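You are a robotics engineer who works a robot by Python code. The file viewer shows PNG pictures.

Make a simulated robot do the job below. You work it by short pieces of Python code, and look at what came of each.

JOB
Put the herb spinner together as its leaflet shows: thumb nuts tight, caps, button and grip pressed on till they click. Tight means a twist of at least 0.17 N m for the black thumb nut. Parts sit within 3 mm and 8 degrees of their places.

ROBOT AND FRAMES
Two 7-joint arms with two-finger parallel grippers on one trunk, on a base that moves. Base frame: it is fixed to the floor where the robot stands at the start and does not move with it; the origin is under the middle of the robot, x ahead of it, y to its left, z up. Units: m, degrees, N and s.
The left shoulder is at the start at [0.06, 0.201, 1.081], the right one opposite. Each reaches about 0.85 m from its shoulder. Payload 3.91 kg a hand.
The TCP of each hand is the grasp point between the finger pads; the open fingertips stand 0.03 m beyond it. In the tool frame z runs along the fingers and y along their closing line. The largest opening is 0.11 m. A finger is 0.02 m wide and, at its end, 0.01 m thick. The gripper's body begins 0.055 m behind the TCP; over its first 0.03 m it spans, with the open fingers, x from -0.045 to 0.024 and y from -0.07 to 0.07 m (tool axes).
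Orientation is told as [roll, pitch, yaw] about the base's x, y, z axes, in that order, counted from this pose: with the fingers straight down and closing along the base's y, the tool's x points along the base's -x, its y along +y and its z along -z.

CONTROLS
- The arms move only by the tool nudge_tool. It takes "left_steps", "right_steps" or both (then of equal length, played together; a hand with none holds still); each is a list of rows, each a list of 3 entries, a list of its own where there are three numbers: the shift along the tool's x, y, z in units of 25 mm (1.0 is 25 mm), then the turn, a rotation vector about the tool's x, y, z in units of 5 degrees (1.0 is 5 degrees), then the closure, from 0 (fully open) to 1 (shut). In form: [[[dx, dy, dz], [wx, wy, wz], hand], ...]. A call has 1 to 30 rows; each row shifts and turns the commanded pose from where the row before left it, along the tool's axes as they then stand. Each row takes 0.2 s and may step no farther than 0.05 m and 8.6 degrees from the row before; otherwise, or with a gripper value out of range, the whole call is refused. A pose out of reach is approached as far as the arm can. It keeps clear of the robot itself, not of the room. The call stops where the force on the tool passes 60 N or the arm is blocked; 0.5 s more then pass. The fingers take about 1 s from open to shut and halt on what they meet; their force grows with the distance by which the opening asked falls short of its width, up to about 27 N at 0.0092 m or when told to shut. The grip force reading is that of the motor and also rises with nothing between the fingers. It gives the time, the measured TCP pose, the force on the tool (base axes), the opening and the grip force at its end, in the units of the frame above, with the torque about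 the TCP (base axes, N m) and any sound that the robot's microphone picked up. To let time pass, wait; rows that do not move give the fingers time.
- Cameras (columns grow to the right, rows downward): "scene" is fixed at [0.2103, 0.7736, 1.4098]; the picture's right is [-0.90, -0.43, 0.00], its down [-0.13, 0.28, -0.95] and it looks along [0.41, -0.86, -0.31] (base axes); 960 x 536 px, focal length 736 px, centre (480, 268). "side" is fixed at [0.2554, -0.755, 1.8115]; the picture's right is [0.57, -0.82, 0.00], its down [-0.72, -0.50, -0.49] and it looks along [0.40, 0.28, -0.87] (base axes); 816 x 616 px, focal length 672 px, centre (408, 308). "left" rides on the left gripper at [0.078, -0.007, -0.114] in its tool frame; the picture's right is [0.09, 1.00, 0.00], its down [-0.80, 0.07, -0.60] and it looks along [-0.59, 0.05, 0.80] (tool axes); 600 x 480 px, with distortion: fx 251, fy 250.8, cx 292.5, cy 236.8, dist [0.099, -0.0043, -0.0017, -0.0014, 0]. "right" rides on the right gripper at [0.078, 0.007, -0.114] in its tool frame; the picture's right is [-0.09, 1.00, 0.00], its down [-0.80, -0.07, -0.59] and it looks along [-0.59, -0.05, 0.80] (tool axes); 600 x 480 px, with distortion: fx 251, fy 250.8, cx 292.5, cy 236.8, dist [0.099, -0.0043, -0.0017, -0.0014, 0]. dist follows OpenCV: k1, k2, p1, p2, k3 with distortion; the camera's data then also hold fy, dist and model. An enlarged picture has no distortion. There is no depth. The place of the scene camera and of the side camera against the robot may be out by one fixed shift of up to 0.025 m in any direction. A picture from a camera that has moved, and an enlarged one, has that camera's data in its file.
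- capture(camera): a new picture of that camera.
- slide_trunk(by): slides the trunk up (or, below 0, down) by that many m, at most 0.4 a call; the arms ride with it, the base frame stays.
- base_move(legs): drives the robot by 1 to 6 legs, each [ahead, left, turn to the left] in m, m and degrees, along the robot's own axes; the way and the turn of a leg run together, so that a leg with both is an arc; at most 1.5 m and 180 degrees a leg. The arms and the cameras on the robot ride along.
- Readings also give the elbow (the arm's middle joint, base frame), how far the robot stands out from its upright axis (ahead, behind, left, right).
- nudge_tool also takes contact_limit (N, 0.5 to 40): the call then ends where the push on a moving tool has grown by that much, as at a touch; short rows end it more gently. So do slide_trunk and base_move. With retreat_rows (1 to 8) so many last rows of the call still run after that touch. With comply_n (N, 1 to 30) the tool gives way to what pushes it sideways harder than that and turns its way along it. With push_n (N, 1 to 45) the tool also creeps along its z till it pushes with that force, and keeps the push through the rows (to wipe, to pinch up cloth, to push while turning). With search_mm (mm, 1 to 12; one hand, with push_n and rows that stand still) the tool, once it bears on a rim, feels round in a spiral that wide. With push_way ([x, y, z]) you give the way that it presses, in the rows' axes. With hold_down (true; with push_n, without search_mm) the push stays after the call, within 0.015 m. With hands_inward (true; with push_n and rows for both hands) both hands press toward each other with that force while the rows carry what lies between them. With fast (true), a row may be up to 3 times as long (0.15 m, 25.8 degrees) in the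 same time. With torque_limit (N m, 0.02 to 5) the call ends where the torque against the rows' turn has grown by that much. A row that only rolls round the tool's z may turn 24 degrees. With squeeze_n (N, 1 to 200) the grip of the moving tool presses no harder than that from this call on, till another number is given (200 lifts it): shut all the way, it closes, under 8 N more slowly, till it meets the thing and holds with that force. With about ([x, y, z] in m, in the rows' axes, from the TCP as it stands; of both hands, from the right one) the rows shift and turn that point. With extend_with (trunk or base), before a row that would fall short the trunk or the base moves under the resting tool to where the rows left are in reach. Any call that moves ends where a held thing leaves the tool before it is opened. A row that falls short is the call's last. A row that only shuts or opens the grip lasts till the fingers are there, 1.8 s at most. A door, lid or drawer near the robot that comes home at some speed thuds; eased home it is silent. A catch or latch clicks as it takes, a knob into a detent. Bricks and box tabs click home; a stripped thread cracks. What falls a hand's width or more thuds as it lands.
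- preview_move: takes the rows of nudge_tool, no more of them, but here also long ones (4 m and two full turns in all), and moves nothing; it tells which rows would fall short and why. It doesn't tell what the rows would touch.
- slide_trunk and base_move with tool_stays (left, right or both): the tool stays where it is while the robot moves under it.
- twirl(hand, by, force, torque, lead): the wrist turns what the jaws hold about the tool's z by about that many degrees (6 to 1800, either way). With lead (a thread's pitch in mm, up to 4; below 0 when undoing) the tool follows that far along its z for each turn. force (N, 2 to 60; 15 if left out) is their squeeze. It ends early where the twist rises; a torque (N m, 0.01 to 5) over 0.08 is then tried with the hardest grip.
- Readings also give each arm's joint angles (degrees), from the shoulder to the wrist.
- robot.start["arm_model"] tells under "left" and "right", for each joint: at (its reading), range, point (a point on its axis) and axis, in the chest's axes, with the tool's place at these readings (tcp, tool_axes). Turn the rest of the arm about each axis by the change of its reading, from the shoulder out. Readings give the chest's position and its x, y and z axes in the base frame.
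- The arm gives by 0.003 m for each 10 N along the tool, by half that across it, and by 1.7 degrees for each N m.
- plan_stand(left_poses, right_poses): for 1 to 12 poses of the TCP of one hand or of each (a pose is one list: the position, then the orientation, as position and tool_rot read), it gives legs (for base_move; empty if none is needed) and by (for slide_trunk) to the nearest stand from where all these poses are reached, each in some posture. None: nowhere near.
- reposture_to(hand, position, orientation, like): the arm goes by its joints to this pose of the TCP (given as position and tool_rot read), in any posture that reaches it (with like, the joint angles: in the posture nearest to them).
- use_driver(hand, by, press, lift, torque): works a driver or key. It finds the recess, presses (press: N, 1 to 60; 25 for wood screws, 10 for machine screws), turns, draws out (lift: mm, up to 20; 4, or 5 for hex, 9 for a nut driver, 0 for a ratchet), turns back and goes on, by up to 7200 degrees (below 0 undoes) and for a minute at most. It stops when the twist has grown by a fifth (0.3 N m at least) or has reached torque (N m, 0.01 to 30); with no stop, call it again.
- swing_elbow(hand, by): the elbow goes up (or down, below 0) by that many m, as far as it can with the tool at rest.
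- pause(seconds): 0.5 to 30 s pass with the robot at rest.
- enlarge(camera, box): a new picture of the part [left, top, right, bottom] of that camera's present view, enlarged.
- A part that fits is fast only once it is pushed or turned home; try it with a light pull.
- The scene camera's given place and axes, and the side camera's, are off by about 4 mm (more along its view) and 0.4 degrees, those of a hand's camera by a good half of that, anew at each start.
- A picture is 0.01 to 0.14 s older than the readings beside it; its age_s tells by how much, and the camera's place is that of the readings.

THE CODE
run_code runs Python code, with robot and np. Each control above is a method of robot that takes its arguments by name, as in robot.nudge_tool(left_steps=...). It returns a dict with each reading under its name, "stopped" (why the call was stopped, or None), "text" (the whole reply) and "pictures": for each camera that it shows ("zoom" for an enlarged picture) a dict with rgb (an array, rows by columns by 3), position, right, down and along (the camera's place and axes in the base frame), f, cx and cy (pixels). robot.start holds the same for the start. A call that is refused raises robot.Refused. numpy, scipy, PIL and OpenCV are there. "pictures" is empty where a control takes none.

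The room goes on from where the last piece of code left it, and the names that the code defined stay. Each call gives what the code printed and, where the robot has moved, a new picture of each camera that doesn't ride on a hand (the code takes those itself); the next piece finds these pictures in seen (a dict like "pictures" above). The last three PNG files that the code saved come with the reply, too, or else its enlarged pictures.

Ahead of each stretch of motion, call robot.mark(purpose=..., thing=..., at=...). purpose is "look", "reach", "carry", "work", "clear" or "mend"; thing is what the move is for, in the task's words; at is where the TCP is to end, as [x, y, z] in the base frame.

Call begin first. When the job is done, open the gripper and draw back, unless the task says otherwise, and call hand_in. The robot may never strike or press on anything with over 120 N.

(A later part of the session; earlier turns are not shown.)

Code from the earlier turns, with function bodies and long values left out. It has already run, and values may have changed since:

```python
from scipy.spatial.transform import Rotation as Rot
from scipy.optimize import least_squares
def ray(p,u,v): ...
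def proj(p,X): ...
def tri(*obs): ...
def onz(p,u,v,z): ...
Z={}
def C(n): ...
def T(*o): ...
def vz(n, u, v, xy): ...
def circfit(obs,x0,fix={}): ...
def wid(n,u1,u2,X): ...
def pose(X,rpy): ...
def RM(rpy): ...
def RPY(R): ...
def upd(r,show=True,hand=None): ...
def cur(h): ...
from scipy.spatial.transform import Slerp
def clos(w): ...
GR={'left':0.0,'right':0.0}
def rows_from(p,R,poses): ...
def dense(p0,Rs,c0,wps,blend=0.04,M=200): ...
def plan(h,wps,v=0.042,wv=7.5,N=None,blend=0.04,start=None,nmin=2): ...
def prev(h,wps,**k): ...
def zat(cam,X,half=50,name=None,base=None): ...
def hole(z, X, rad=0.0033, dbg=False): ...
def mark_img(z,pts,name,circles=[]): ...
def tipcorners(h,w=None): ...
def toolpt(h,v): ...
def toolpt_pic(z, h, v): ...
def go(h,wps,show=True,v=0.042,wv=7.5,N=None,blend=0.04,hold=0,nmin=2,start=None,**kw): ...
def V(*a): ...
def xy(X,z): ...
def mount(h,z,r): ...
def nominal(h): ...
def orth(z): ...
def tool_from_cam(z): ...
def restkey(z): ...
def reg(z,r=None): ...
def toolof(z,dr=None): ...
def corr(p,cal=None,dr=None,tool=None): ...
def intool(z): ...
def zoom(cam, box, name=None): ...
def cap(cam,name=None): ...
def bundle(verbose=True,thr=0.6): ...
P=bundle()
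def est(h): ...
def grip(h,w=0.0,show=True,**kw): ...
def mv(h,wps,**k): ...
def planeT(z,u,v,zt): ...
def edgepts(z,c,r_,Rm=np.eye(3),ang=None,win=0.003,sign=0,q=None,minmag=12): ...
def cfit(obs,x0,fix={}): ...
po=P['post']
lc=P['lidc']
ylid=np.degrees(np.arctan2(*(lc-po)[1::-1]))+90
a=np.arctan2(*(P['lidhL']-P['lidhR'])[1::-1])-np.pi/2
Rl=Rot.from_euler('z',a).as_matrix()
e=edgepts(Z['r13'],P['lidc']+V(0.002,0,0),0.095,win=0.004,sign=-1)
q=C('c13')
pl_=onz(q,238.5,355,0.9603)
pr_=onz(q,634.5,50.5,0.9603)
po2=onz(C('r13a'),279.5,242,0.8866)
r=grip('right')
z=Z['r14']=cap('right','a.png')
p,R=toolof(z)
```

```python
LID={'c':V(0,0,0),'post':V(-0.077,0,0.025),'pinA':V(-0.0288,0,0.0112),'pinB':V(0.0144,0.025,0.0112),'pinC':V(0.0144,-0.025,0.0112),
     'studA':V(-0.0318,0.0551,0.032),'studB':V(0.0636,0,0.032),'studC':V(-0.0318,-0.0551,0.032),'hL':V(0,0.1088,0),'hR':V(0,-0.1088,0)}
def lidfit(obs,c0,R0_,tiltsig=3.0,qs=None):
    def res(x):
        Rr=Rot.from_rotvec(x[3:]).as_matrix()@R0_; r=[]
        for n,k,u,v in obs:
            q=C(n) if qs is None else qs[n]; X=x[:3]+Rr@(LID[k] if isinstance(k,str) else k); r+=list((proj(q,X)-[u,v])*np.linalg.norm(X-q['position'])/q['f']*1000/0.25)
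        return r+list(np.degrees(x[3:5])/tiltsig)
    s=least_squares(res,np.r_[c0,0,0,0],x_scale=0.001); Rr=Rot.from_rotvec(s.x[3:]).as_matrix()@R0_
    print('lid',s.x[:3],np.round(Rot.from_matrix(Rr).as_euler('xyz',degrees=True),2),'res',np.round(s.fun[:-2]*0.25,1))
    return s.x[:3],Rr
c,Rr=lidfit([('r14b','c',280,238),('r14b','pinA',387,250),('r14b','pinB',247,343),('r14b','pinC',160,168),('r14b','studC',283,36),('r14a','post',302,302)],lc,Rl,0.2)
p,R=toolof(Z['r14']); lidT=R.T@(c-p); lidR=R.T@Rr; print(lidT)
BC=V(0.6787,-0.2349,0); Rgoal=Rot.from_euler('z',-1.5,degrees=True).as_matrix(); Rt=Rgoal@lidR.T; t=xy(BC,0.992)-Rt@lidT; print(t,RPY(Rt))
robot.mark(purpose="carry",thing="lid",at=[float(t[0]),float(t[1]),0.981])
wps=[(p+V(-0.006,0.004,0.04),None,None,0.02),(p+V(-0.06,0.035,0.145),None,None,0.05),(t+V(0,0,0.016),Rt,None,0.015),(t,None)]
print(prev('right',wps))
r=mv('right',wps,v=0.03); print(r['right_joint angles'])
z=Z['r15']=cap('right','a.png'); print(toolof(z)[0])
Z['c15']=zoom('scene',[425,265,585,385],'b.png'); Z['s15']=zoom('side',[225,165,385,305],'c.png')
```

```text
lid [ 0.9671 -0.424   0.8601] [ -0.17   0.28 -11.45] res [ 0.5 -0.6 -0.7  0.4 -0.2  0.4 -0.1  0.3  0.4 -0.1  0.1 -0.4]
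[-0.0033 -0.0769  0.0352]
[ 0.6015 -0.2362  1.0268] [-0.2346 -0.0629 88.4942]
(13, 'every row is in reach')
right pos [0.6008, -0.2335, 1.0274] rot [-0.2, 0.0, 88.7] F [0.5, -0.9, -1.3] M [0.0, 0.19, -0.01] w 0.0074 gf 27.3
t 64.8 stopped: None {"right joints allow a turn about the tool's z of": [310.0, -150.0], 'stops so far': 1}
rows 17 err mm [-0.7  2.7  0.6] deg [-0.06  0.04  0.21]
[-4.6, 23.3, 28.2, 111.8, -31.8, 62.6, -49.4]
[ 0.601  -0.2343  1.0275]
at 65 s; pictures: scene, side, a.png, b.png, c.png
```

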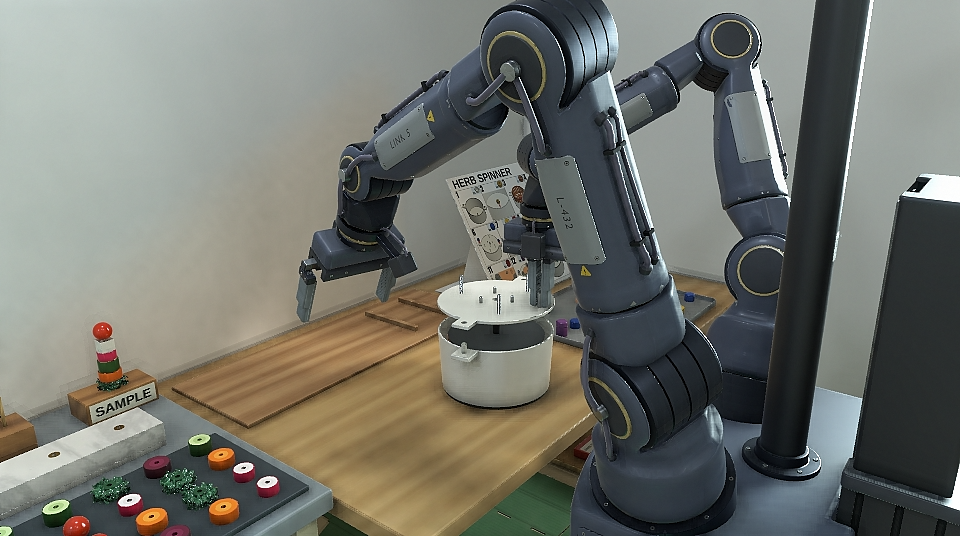

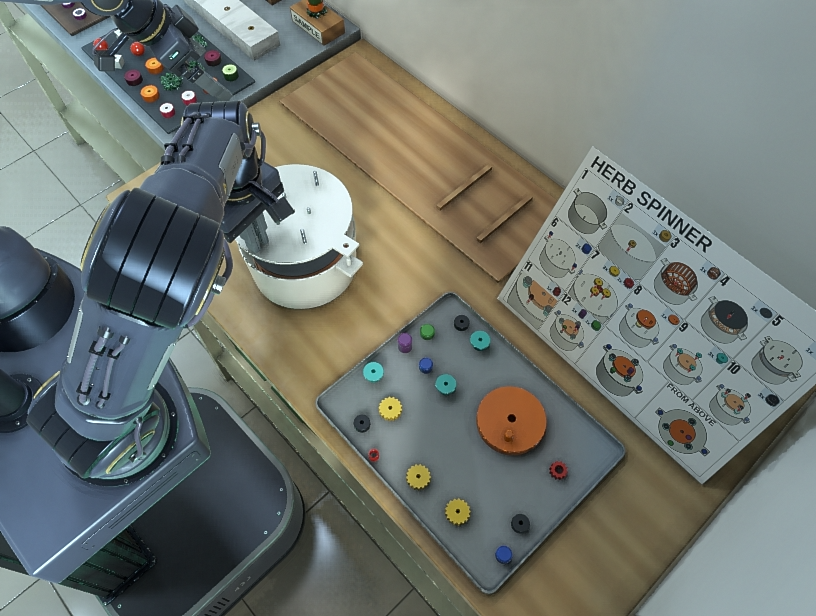

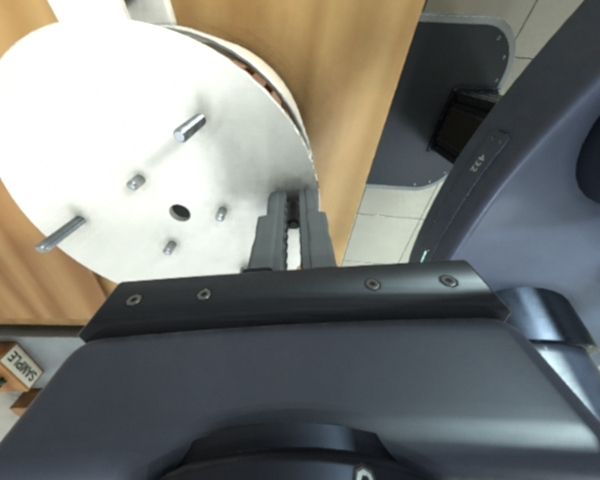

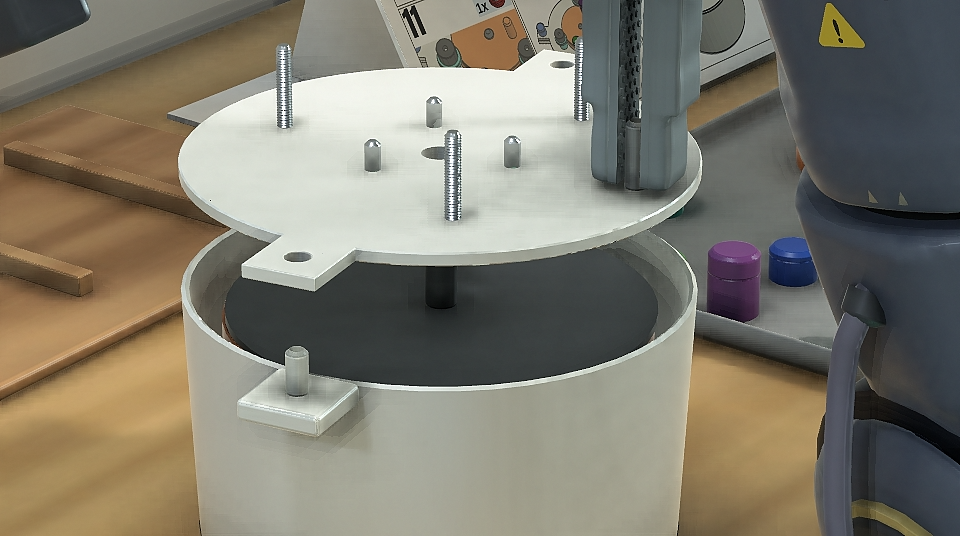

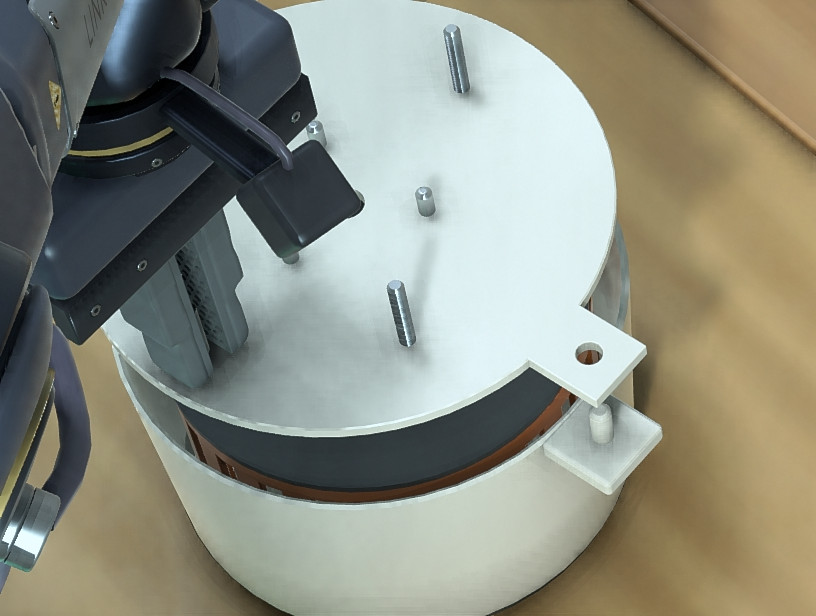

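```python
obs=[('c15','hL',298,257),('c15','hR',562,64),('c15','studA',452,131.5),('c15','studB',283,46),('c15','pinA',512,137),('c15','pinB',372.5,140.5),('c15','pinC',434,98),
     ('s15','hR',589,353.5),('s15','studB',451,29),('s15','studC',394.5,285),('s15','pinC',423.5,190),('s15','pinB',315,124)]
c,Rr=lidfit(obs,V(0.678,-0.233,0.992),np.eye(3))
print('holes',c+Rr@LID['hL'],c+Rr@LID['hR'])
print('pinL',onz(C('c15'),296.5,349,0.9603),'pinR',onz(C('s15'),600,408,0.9603),T(('s15',600,408),('c13',634.5,50.5)), onz(C('s15'),602,435,0.9443))
Z['r15b']=zat('right',c,110,'a.png',base=Z['r15'])
```

```text
lid [ 0.6773 -0.2343  0.994 ] [-0.06  0.27 -1.22] res [-0.4  0.2 -0.3  0.   0.1 -0.   0.  -0.2 -0.1 -0.3 -0.1 -0.1 -0.1 -0.2  0.2  0.2  0.   0.2  0.  -0.1 -0.2  0.4 -0.4  0.3]
holes [ 0.6796 -0.1255  0.9939] [ 0.6749 -0.3431  0.9942]
pinL [ 0.6804 -0.126   0.9603] pinR [ 0.6758 -0.3434  0.9603] (array([ 0.6753, -0.3436,  0.9603]), [0.39589049440387736, 0.39589049440376745]) [ 0.6748 -0.3434  0.9443]
at 65 s; pictures: a.png
```

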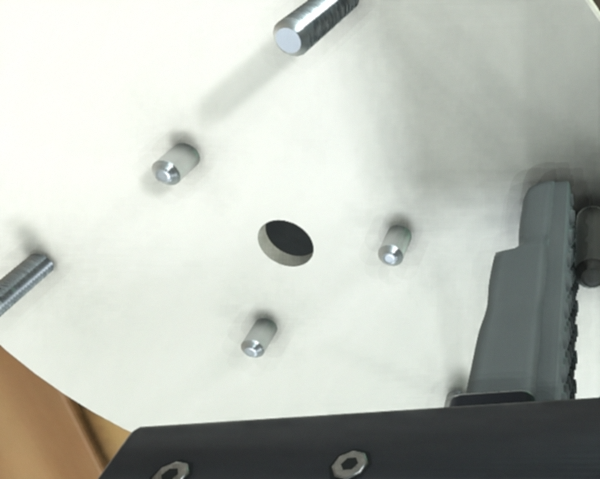

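```python
p,R=toolof(Z['r15']); Rt=Rot.from_euler('z',-0.2,degrees=True).as_matrix()@R; t=p+V(0.0006,-0.0002,0)
r=mv('right',[(t+V(0,0,-0.015),Rt,None,0.004),(t+V(0,0,-0.0475),None)],v=0.005,contact_limit=5)
Z['c16']=zoom('scene',[425,275,585,385],'b.png'); Z['s16']=zoom('side',[225,175,385,305],'c.png'); Z['r16']=cap('right','a.png')
```

```text
right pos [0.6022, -0.2334, 0.9968] rot [-0.4, -0.1, 88.2] F [-0.3, 0.1, -0.4] M [-0.02, 0.09, -0.02] w 0.0074 gf 26.7
t 67.0 stopped: stopped in row 9 (right hand): the force on the tool changed by as much as was asked; the commanded pose now lies on the row's line, as far along as the tool got {"right joints allow a turn about the tool's z of": [310.0, -150.0], 'stops so far': 1, 'stopped in row 9 (right hand)': "the force on the tool changed by as much as was asked; the commanded pose now lies on the row's line, as far along as the tool got"}
rows 12 err mm [ 0.6  1.1 16.8] deg [ 0.16 -0.22 -0.25]
at 67 s; pictures: scene, side, b.png, c.png, a.png
```

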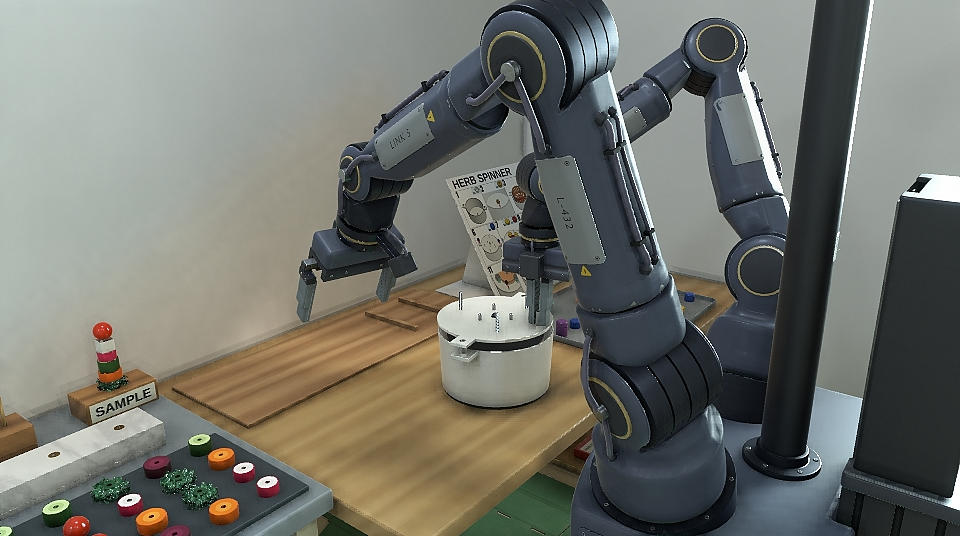

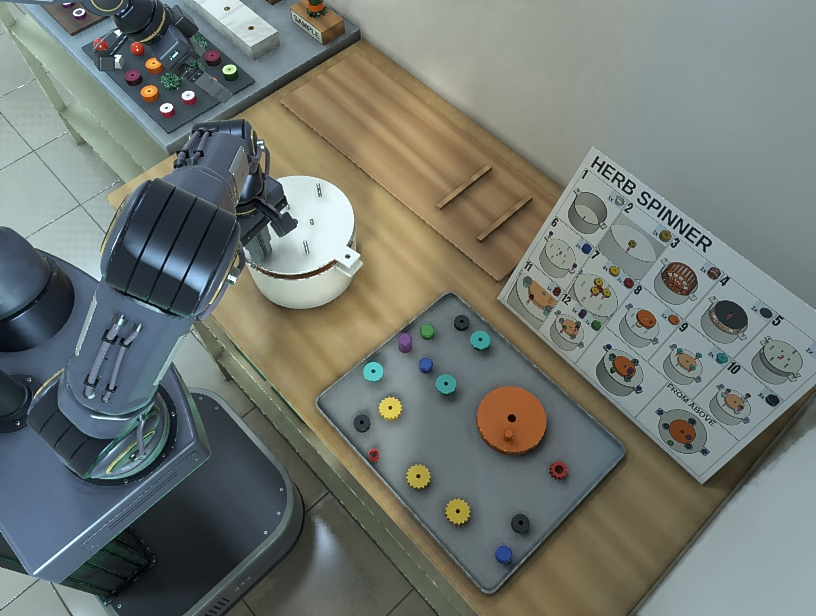

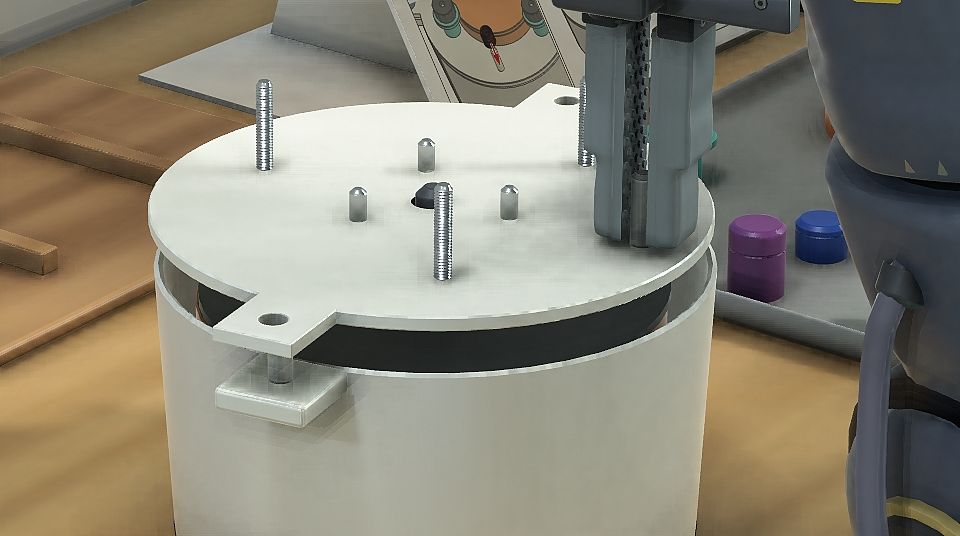

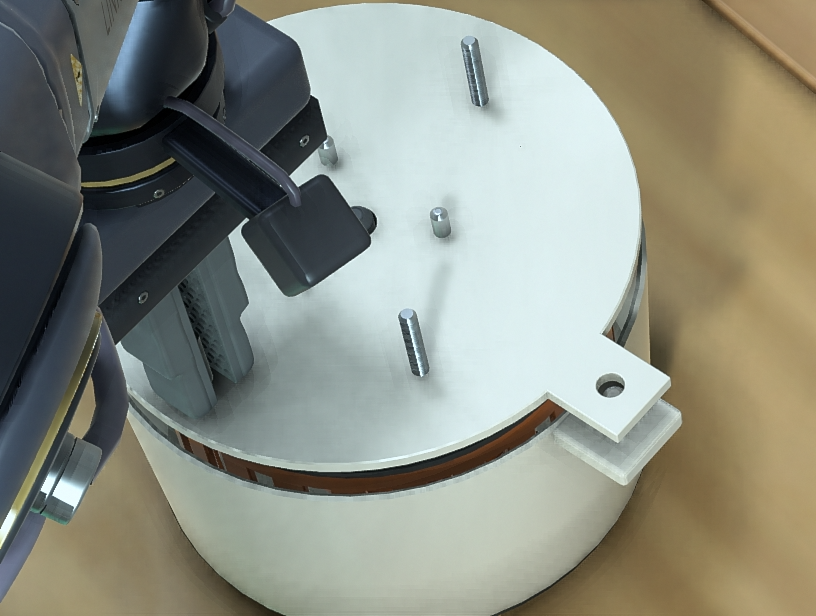

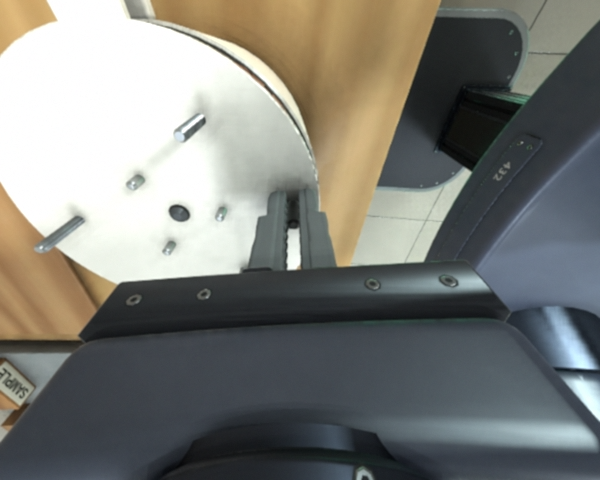

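```python
obs=[('c16','hL',273.5,319),('c16','hR',566,101),('c16','studA',443,184.5),('c16','studB',264,81),('c16','pinA',509.5,186.5),('c16','pinB',358,189),('c16','pinC',426.5,140),
     ('s16','hR',610.5,385),('s16','studB',469.5,41),('s16','studC',407,313.5),('s16','pinC',439,211),('s16','pinB',327,140)]
c,Rr=lidfit(obs,V(0.678,-0.233,0.964),np.eye(3))
print('holes',c+Rr@LID['hL'],c+Rr@LID['hR'])
print('pinL base',onz(C('c16'),281,378,0.9443),'ear corner L now/before',onz(C('c16'),303,411,0.9443),onz(C('c15'),317,421,0.9443))
print('ear corner R now/before',onz(C('s16'),681,412,0.9443),onz(C('s15'),662,431,0.9443))
zoom('side',[320,235,380,285],'a.png'); zoom('scene',[440,325,500,370],'b.png');
```

```text
lid [ 0.679  -0.2341  0.964 ] [ 0.09 -0.44 -1.9 ] res [-0.3  0.3  0.1 -0.1  0.  -0.1 -0.1  0.1 -0.2 -0.2 -0.1 -0.3 -0.2 -0.2  0.4  0.3 -0.   0.1  0.1  0.2 -0.1  0.3 -0.7  0. ]
holes [ 0.6826 -0.1253  0.9642] [ 0.6754 -0.3428  0.9639]
pinL base [ 0.6807 -0.1268  0.9443] ear corner L now/before [ 0.6639 -0.1085  0.9443] [ 0.6642 -0.1087  0.9443]
ear corner R now/before [ 0.6896 -0.3587  0.9443] [ 0.6882 -0.3599  0.9443]
at 67 s; pictures: a.png, b.png
```

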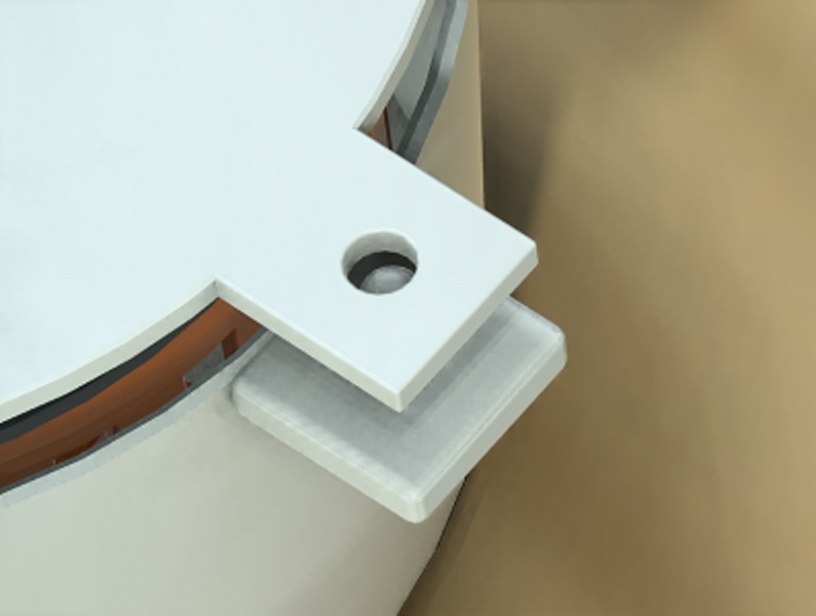

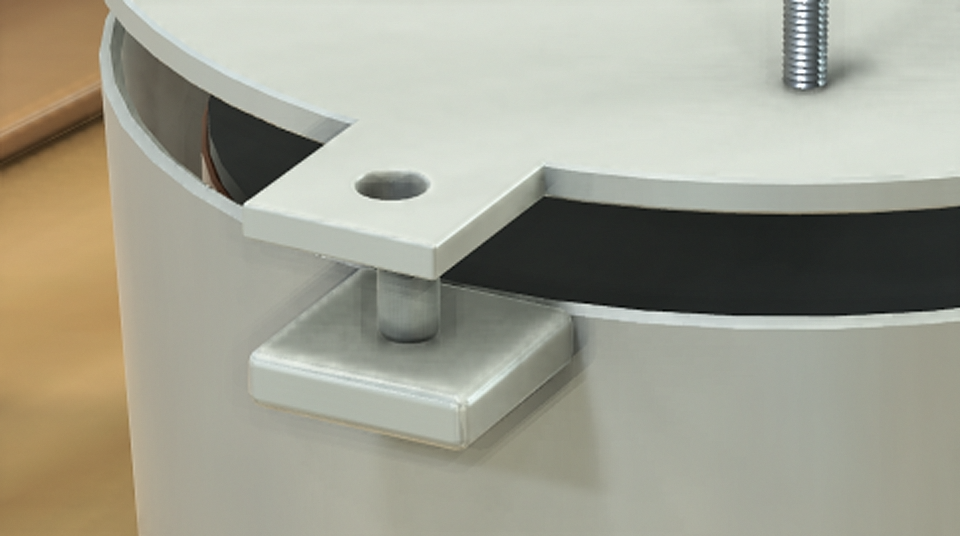

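```python
p,R=toolof(Z['r16']); Rt=Rot.from_euler('z',0.45,degrees=True).as_matrix()@R; t=p+V(-0.0012,-0.0014,0)
rows=rows_from(p,R,[(t,Rt,1.0),(t,Rt,1.0)]+[(t+V(0,0,-d),Rt,1.0) for d in (0.0015,0.004,0.008,0.012,0.015,0.017)])
r=upd(robot.nudge_tool(right_steps=rows,contact_limit=5),hand='right')
Z['c17']=zoom('scene',[425,275,585,385],'b.png'); Z['s17']=zoom('side',[225,175,385,305],'c.png')
```

```text
right pos [0.6011, -0.2343, 0.9806] rot [-0.6, 0.0, 88.7] F [0.7, -1.3, 0.9] M [-0.06, -0.07, -0.01] w 0.0074 gf 27.3
t 69.1 stopped: None {"right joints allow a turn about the tool's z of": [310.0, -150.0], 'stops so far': 1}
at 69 s; pictures: scene, side, b.png, c.png
```

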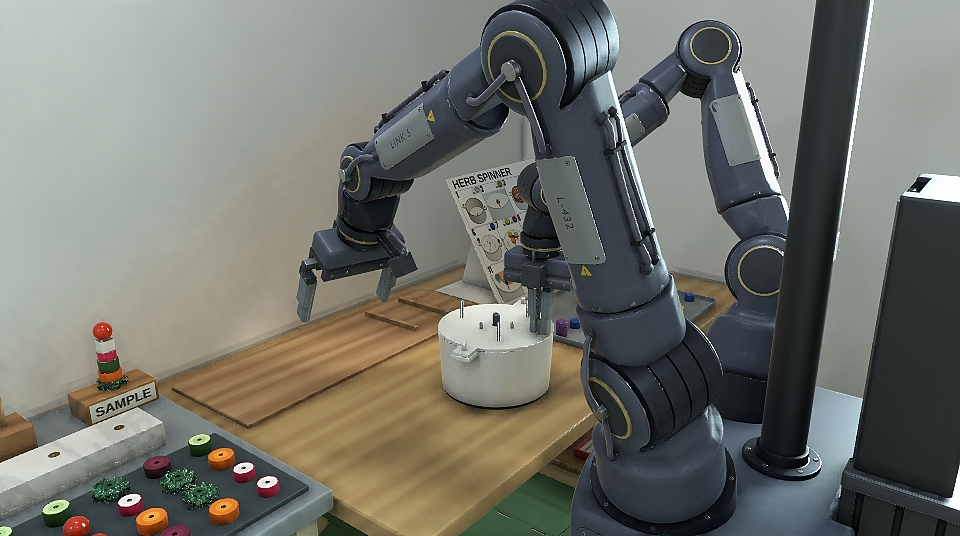

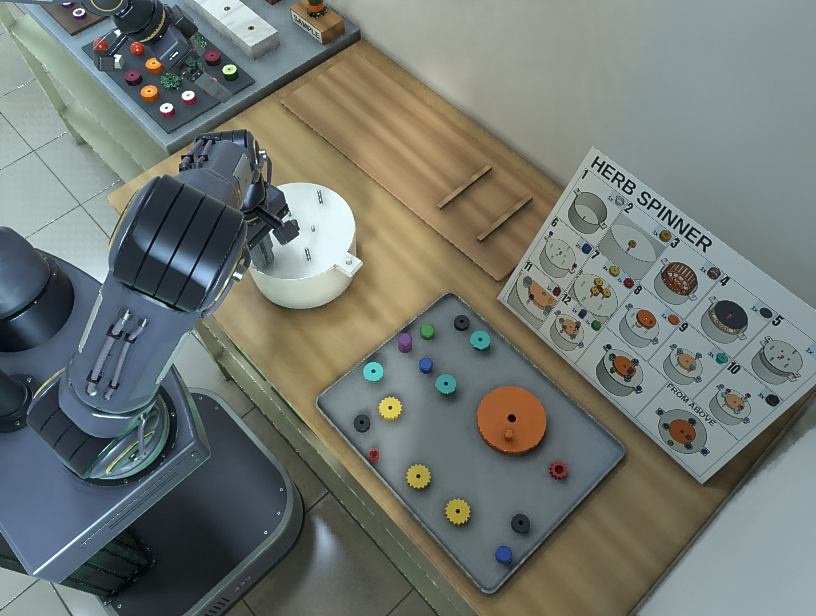

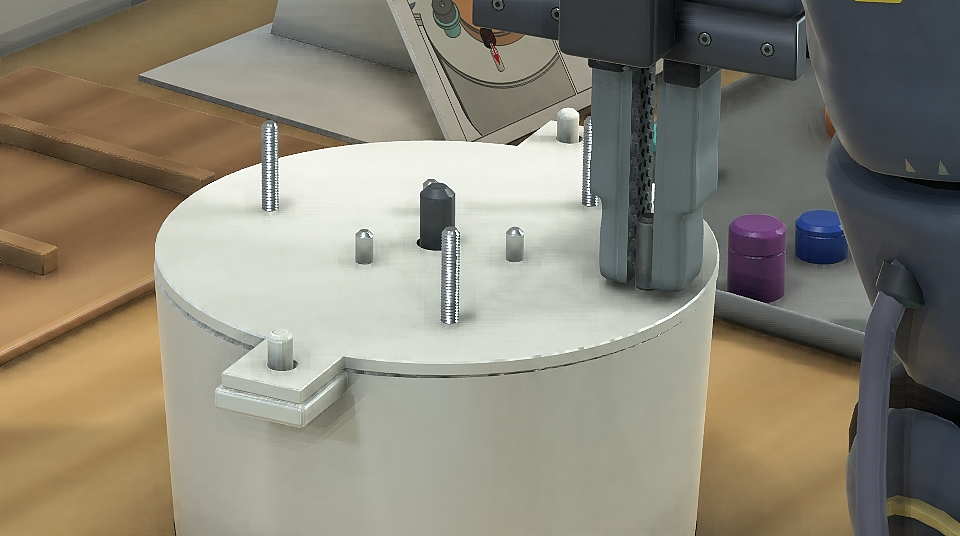

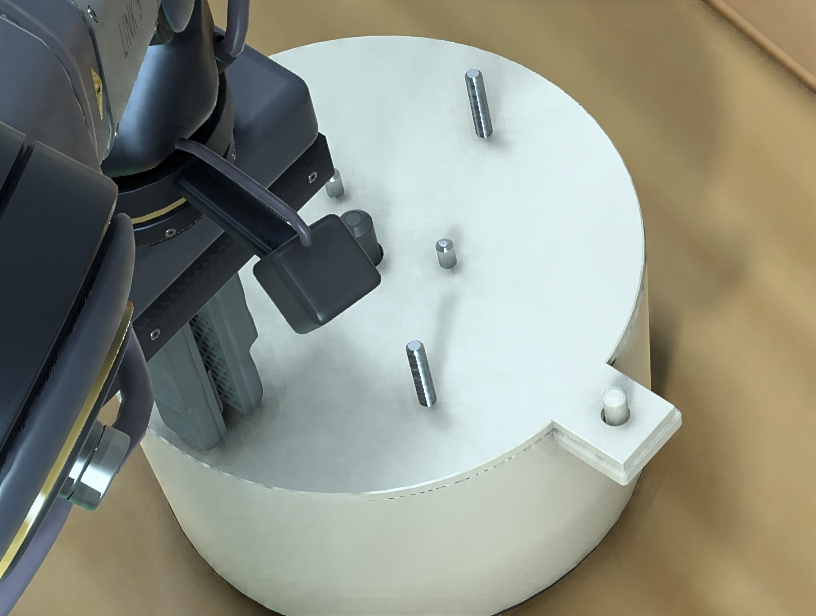

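```python
FLOOR=0.8446
def L(X): return [round(float(x),4) for x in X]
def release(w,thing,zup=1.035):
    p,R=est('right'); robot.mark(purpose="clear",thing=thing,at=L(xy(p,zup))); return grip('right',w,show=False)
def pick(X,dia,yaw,thing,gap=0.003,zup=1.035,close=True,extra=0.014,**kw):
    p,R=est('right'); g=xy(X,FLOOR+gap+0.03); d=xy(g-p,0); Ld=np.linalg.norm(d); u=d/Ld
    robot.mark(purpose="reach",thing=thing,at=L(g))
    Rg=RM([0,0,yaw]); c=clos(dia+extra); S=Slerp([0,1],Rot.from_matrix([R,Rg]))
    # leave the bowl at height, then sink toward the part and come down on it from above
    s=0
    while s<Ld-0.03 and np.linalg.norm((p+u*s-BC)[:2])<0.17: s+=0.005
    s=max(s,0.45*Ld)
    wps=[(xy(p,zup),None,None,0.025),(xy(p+u*s,zup),S(0.6).as_matrix(),(GR['right']+c)/2,0.07),(xy(g,0.94),Rg,c,0.025),(g,None)]
    r=mv('right',wps)
    if close: r=grip('right',**kw)
    z=cap('right'); p,R=toolof(z); return z,p,R
def inhand(z,zt,rad,name=None,sign=0,ang=None,guess=(0,0),win=0.0025):
    # top-face circle of the held part, in the tool frame
    zz=zat('right',toolof(z)[0]+toolof(z)[1]@V(0,0,zt),50 if rad<0.02 else 70,base=z); q=intool(zz)
    return zz,q
BC=V(0.6785,-0.2349,0)
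release(0.022,"lid")
z,p,R=pick(P['blue1'],0.022,85,"blue cap",gap=0.0035)
zt=p[2]-P['blue1'][2]; print(p,zt)
Z['g1']=zz=zat('right',p+R@V(0,0,zt),50,base=z); mark_img(zz,[p+R@V(0,0,zt)],'a.png',[(p+R@V(0,0,zt),0.009)])
Z['s18']=zoom('side',[225,175,385,305],'b.png')
```

```text
right pos [0.6332, -0.52, 0.8773] rot [0.1, -0.1, 85.2] F [0.1, 0.0, -0.3] M [0.01, 0.02, 0.0] w 0.0358 gf 0.0
t 73.3 stopped: None {"right joints allow a turn about the tool's z of": [330.0, -100.0], 'stops so far': 1}
rows 12 err mm [-0.9 -3.  -0.8] deg [0.11 0.09 0.2 ]
right pos [0.6338, -0.5198, 0.8767] rot [0.1, -0.1, 85.2] F [0.0, -0.1, 0.0] M [-0.01, 0.0, 0.01] w 0.021 gf 27.4
t 74.1 stopped: None {'left_mean force': [0.0, -0.18, -0.22], 'right_mean force': [0.25, 0.06, -0.1], "right joints allow a turn about the tool's z of": [330.0, -100.0], 'stops so far': 1}
[ 0.6342 -0.5198  0.8771] 0.01841281343216583
at 74 s; pictures: scene, side, a.png, b.png
```

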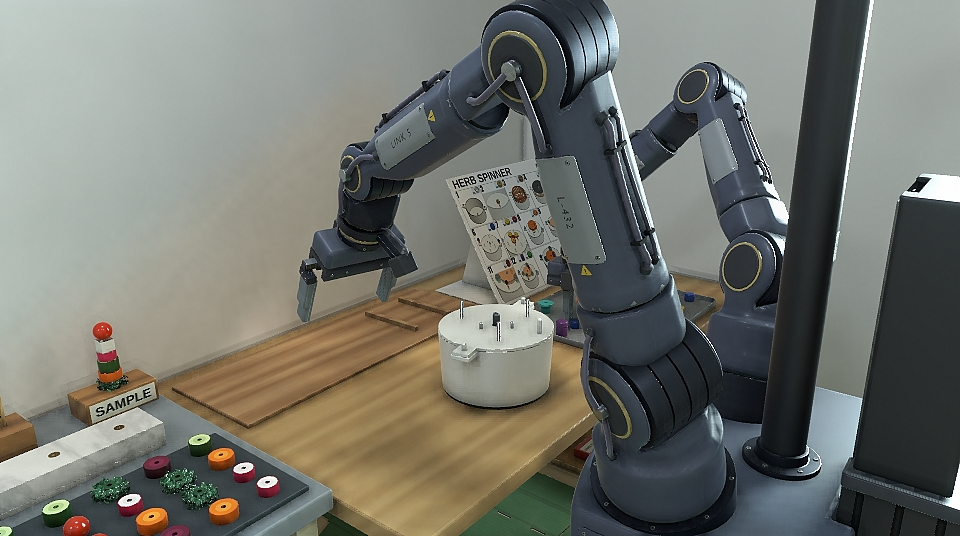

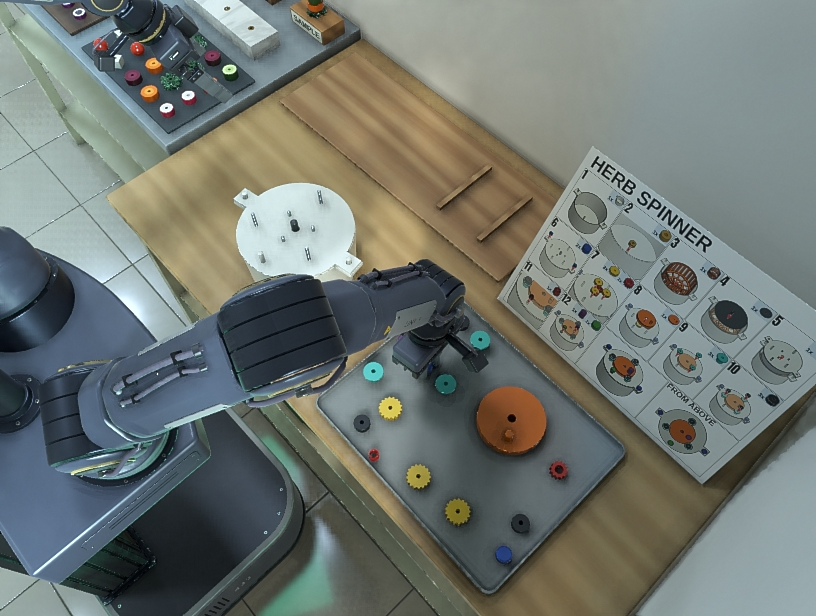

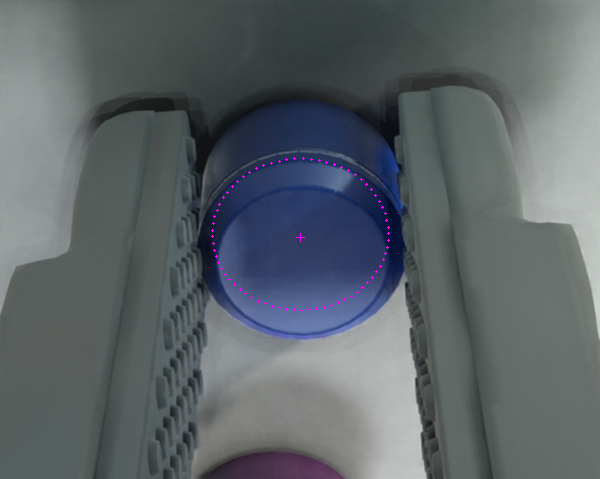

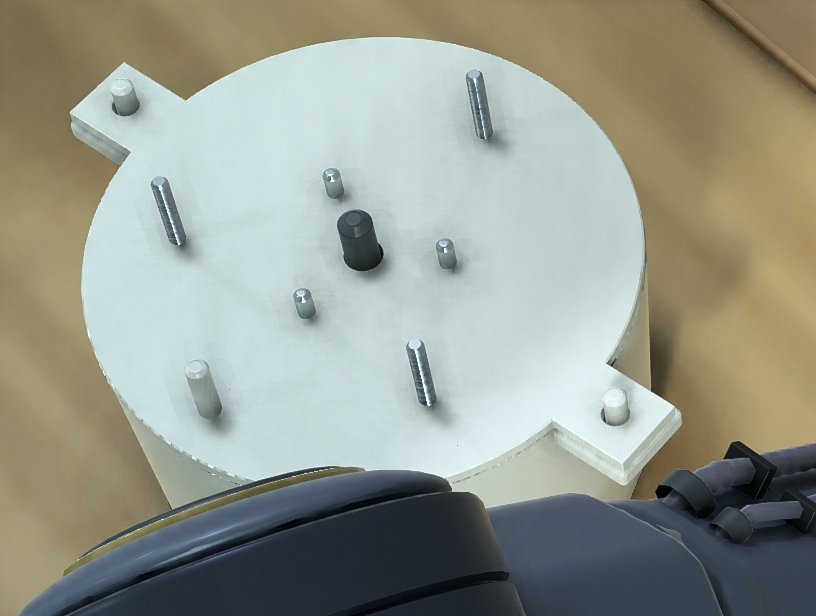

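```python
obs=[('c17','studA',450.5,229),('c17','studB',269.5,122.5),('c17','pinA',515,228.5),('c17','pinB',364,230.5),('c17','pinC',431,181),
     ('s18','studB',474,74),('s18','studC',415,344),('s18','studA',159,181.5),('s18','pinC',444.5,243),('s18','pinB',331,172),('s18','pinA',302,292.5),('s18','post',196,367)]
LC,LR=lidfit(obs,V(0.678,-0.235,0.948),np.eye(3),0.2)
EARL=T(('s18',122,85),('c17',280.5,332))[0]; EARR=T(('s18',614.5,393.5),('c17',567.5,110.5))[0]; SH=T(('s18',353.5,218),('c17',437,186))[0]; print(EARL,EARR,SH)
def lidpt(k): return LC+LR@LID[k]
def topfit(zz,pts,zt,r0):
    f=cfit([(intool(zz),pts)],[0,0,zt,r0],{'z':zt}); print('in hand',f); return f[0][:3]
capT=topfit(Z['g1'],[(221,262),(385,255),(303,186),(305,333),(245,205),(362,203),(245,314),(364,310)],zt,0.0085)
def carry(X,partT,h,yaw,thing,zend,clear=0.027,apex=None,show=True):
    # partT: top centre of the part in the tool frame; h: its height; X: tip of the pin
    p,R=est('right'); Rg=RM([0,0,yaw]); bot=partT+V(0,0,h); t=X+V(0,0,clear)-Rg@bot
    apex=max(t[2]+0.025,1.035) if apex is None else apex
    robot.mark(purpose="carry",thing=thing,at=L(xy(t,zend+bot[2])))
    d=xy(t-p,0); Ld=np.linalg.norm(d); u=d/Ld; s=0
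    while s<Ld-0.03 and np.linalg.norm((p+u*s-BC)[:2])>0.19: s+=0.005
    s=min(s,0.55*Ld); S=Slerp([0,1],Rot.from_matrix([R,Rg]))
    wps=[(xy(p,0.935),None,None,0.025),(xy(p+u*s,apex),S(0.55).as_matrix(),None,0.06),(xy(t,apex),Rg,None,0.012),(t,None)]
    r=mv('right',wps,v=0.04,show=show); z=cap('right'); p,R=toolof(z)
    zz=zat('right',(X+p+R@partT)/2,50,base=z); mark_img(zz,[X,p+R@partT],'a.png'); return zz
Z['h1']=carry(EARL,capT,0.014,85,"blue cap",0.948)
```

```text
lid [ 0.6774 -0.2351  0.949 ] [-0.01 -0.17 -1.53] res [-0.3 -0.3 -0.2  0.3 -0.3 -0.4 -0.1  0.  -0.1 -0.3 -0.1  0.1 -0.1  0.2  0.2  0.2 -0.1 -0.   0.   0.1  0.   0.2 -0.2  0.3]
[ 0.6808 -0.1268  0.96  ] [ 0.6753 -0.3435  0.9599] [ 0.6771 -0.2348  0.9699]
in hand (array([-0.003 ,  0.0001,  0.0184,  0.0089]), 0.11, 8, 8)
right pos [0.6784, -0.1272, 1.0188] rot [0.1, -0.1, 85.2] F [-0.3, -0.8, 0.9] M [0.01, -0.05, 0.0] w 0.021 gf 27.1
t 78.2 stopped: None {"right joints allow a turn about the tool's z of": [280.0, -150.0], 'stops so far': 1}
rows 15 err mm [-2.2  2.7 -0.6] deg [0.11 0.09 0.2 ]
at 78 s; pictures: scene, side, a.png
```

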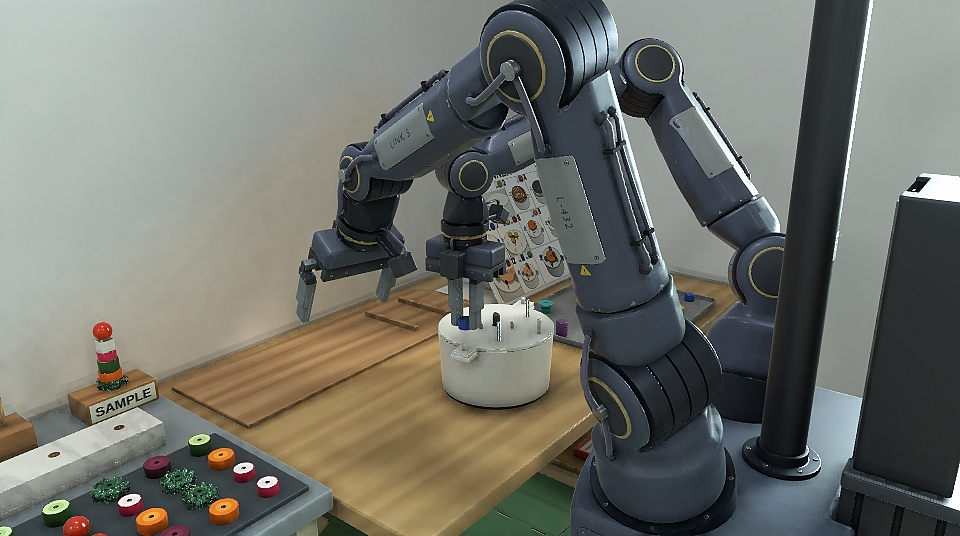

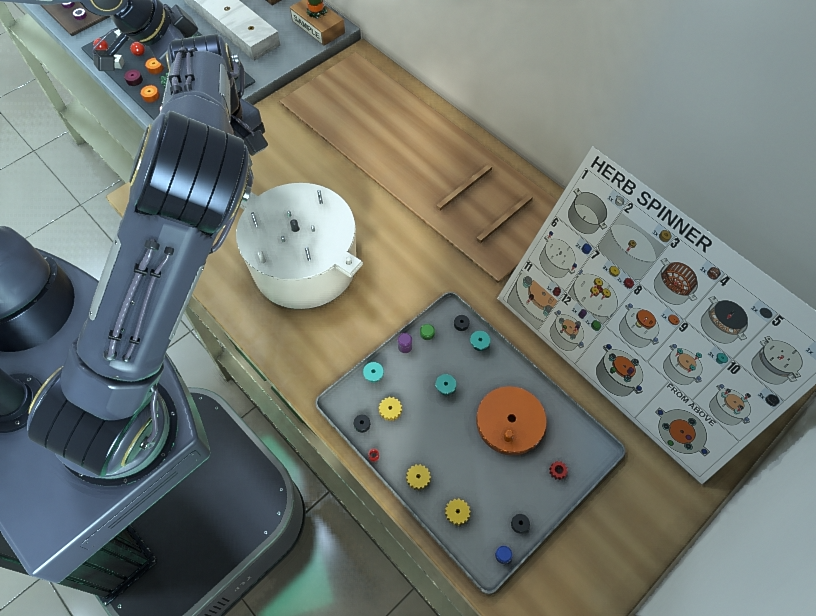

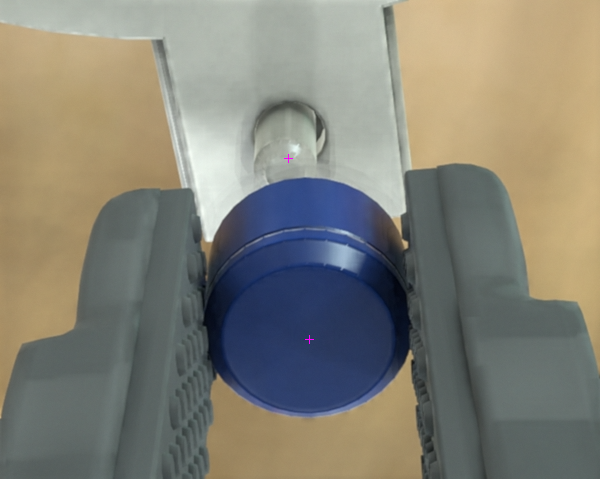

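```python
def lidrim(z,r0=0.0948):
    e=edgepts(z,LC,r0,win=0.004,ang=np.arange(0,360,2.),sign=-1,minmag=8); f=cfit([(corr(z),e)],list(LC)+[r0],{'r':r0}); return f
z=cap('right','a.png'); f=lidrim(z); print(f, (f[0][:3]-LC)*1000)
p,R=toolof(z); dz=f[0][2]-LC[2]
X=onz(C('h1'),285,171,EARL[2]+dz); print(X,(X-EARL)*1000,'cap',p+R@(capT+V(0,0,0.014)))
Z['c19']=zoom('scene',[425,300,525,375],'b.png')
```

```text
(array([ 0.6784, -0.2336,  0.9478,  0.0948]), 0.12, 73, 73) [ 1.0189  1.4104 -1.2071]
[ 0.6816 -0.1245  0.9587] [ 0.8119  2.2948 -1.2071] cap [ 0.6787 -0.1251  0.9862]
at 78 s; pictures: a.png, b.png
```

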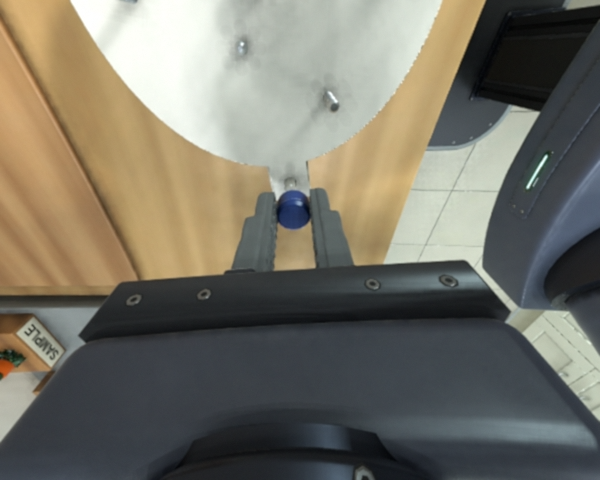

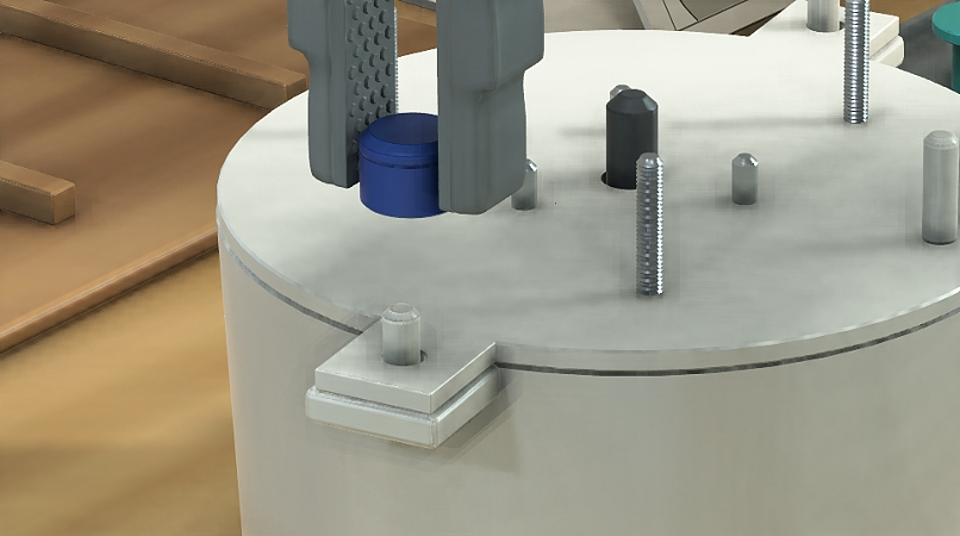

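```python
def lower(d,drop,first=0.02,limit=5,v=0.005,Rt=None,show=True):
    p,R=est('right'); t=p+xy(d,0)
    r=mv('right',[(t+V(0,0,-first),Rt,None,0.004),(t+V(0,0,-drop),None)],v=v,contact_limit=limit,show=False)
    p2,R2=est('right'); print('went',np.round((p2-p)*1000,1),'aim',np.round((t-p)*1000,1)[:2],round(drop*1000,1),'F',r['right_ft_force'],'M',r['right_moment'],'stop:',(r['stopped'] or '')[:60],[ (k,r[k]) for k in r if 'sound' in k or 'heard' in k]); return r
r=lower(V(0.003,0.0002,0),0.0385)
print(r['text'][-400:])
zoom('scene',[425,315,525,385],'b.png');
```

```text
went [  4.3   0.5 -27.4] aim [3.  0.2] 38.5 F [-0.9, 1.0, -0.3] M [-0.01, 0.06, 0.01] stop: stopped in row 9 (right hand): the force on the tool changed []
065]
robot x, y, heading: [0.2503, -0.0831, -11.2]
stands out: [0.54, 0.287, 0.35, 0.291]
chest position: [0.2536, -0.0799, 1.0802]
chest axes: [[0.9813, -0.1927, -0.0018], [0.1927, 0.9813, -0.0005], [0.0018, 0.0002, 1.0]]
stops so far: 1
stopped in row 9 (right hand): the force on the tool changed by as much as was asked; the commanded pose now lies on the row's line, as far along as the tool got
at 80 s; pictures: scene, side, b.png
```

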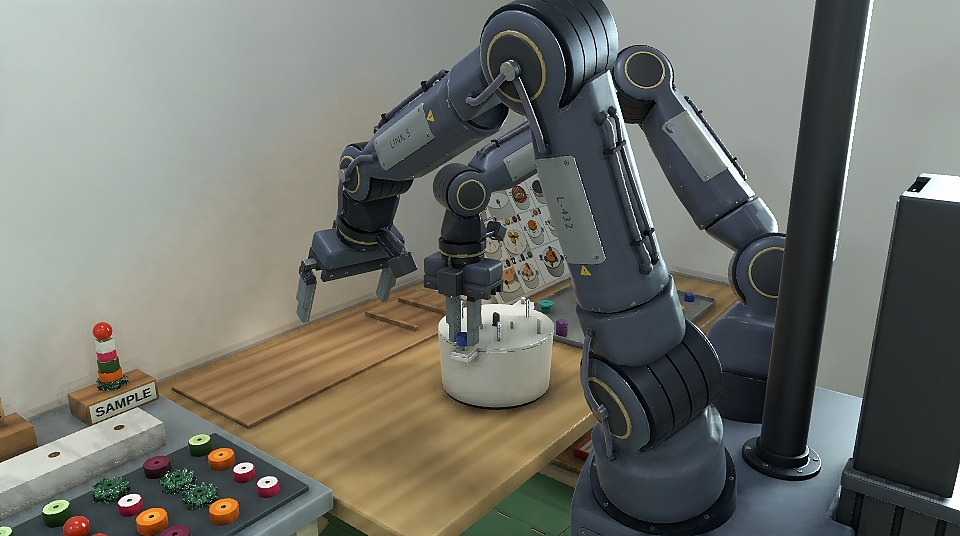

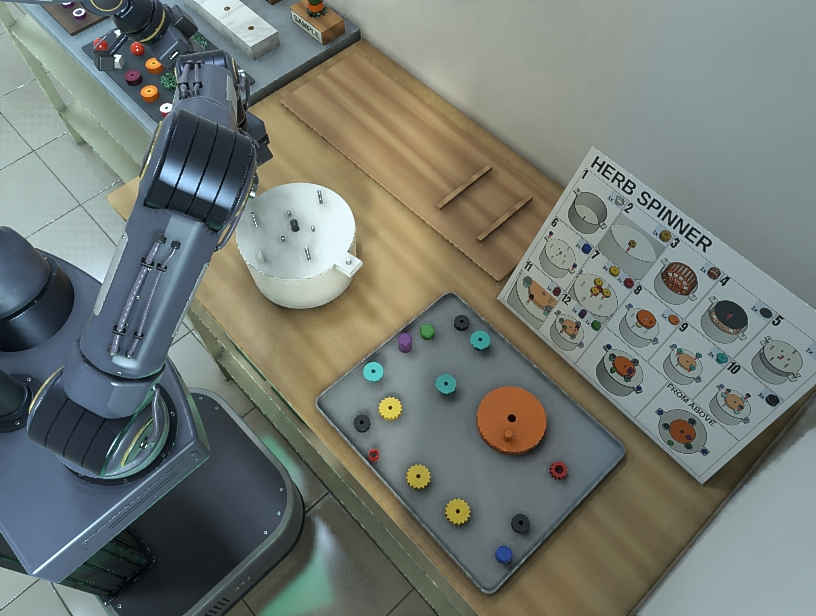

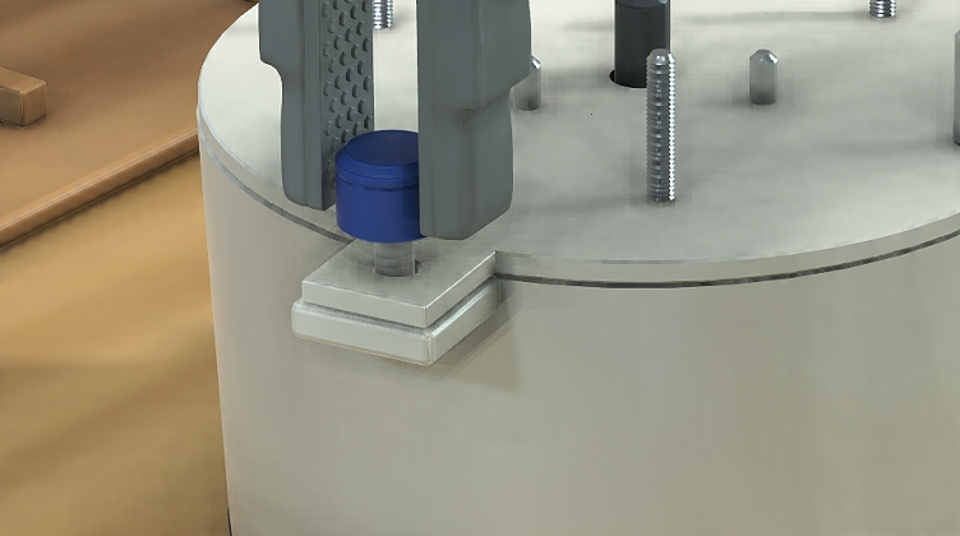

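```python
z=cap('right'); f=lidrim(z); p,R=toolof(z); dl=f[0][:3]-LC; print(f,dl*1000)
capb=p+R@(capT+V(0,0,0.014)); err=EARL+dl-capb; print('pin-cap mm',err*1000)
zz=zat('right',capb,50,base=z); mark_img(zz,[p+R@capT],'a.png',[(lidpt('hL')+dl,0.0049)])
```

```text
(array([ 0.679 , -0.2338,  0.9475,  0.0948]), 0.11, 60, 65) [ 1.587   1.2313 -1.5474]
pin-cap mm [-0.6176 -0.9505 -0.3584]
at 80 s; pictures: a.png
```

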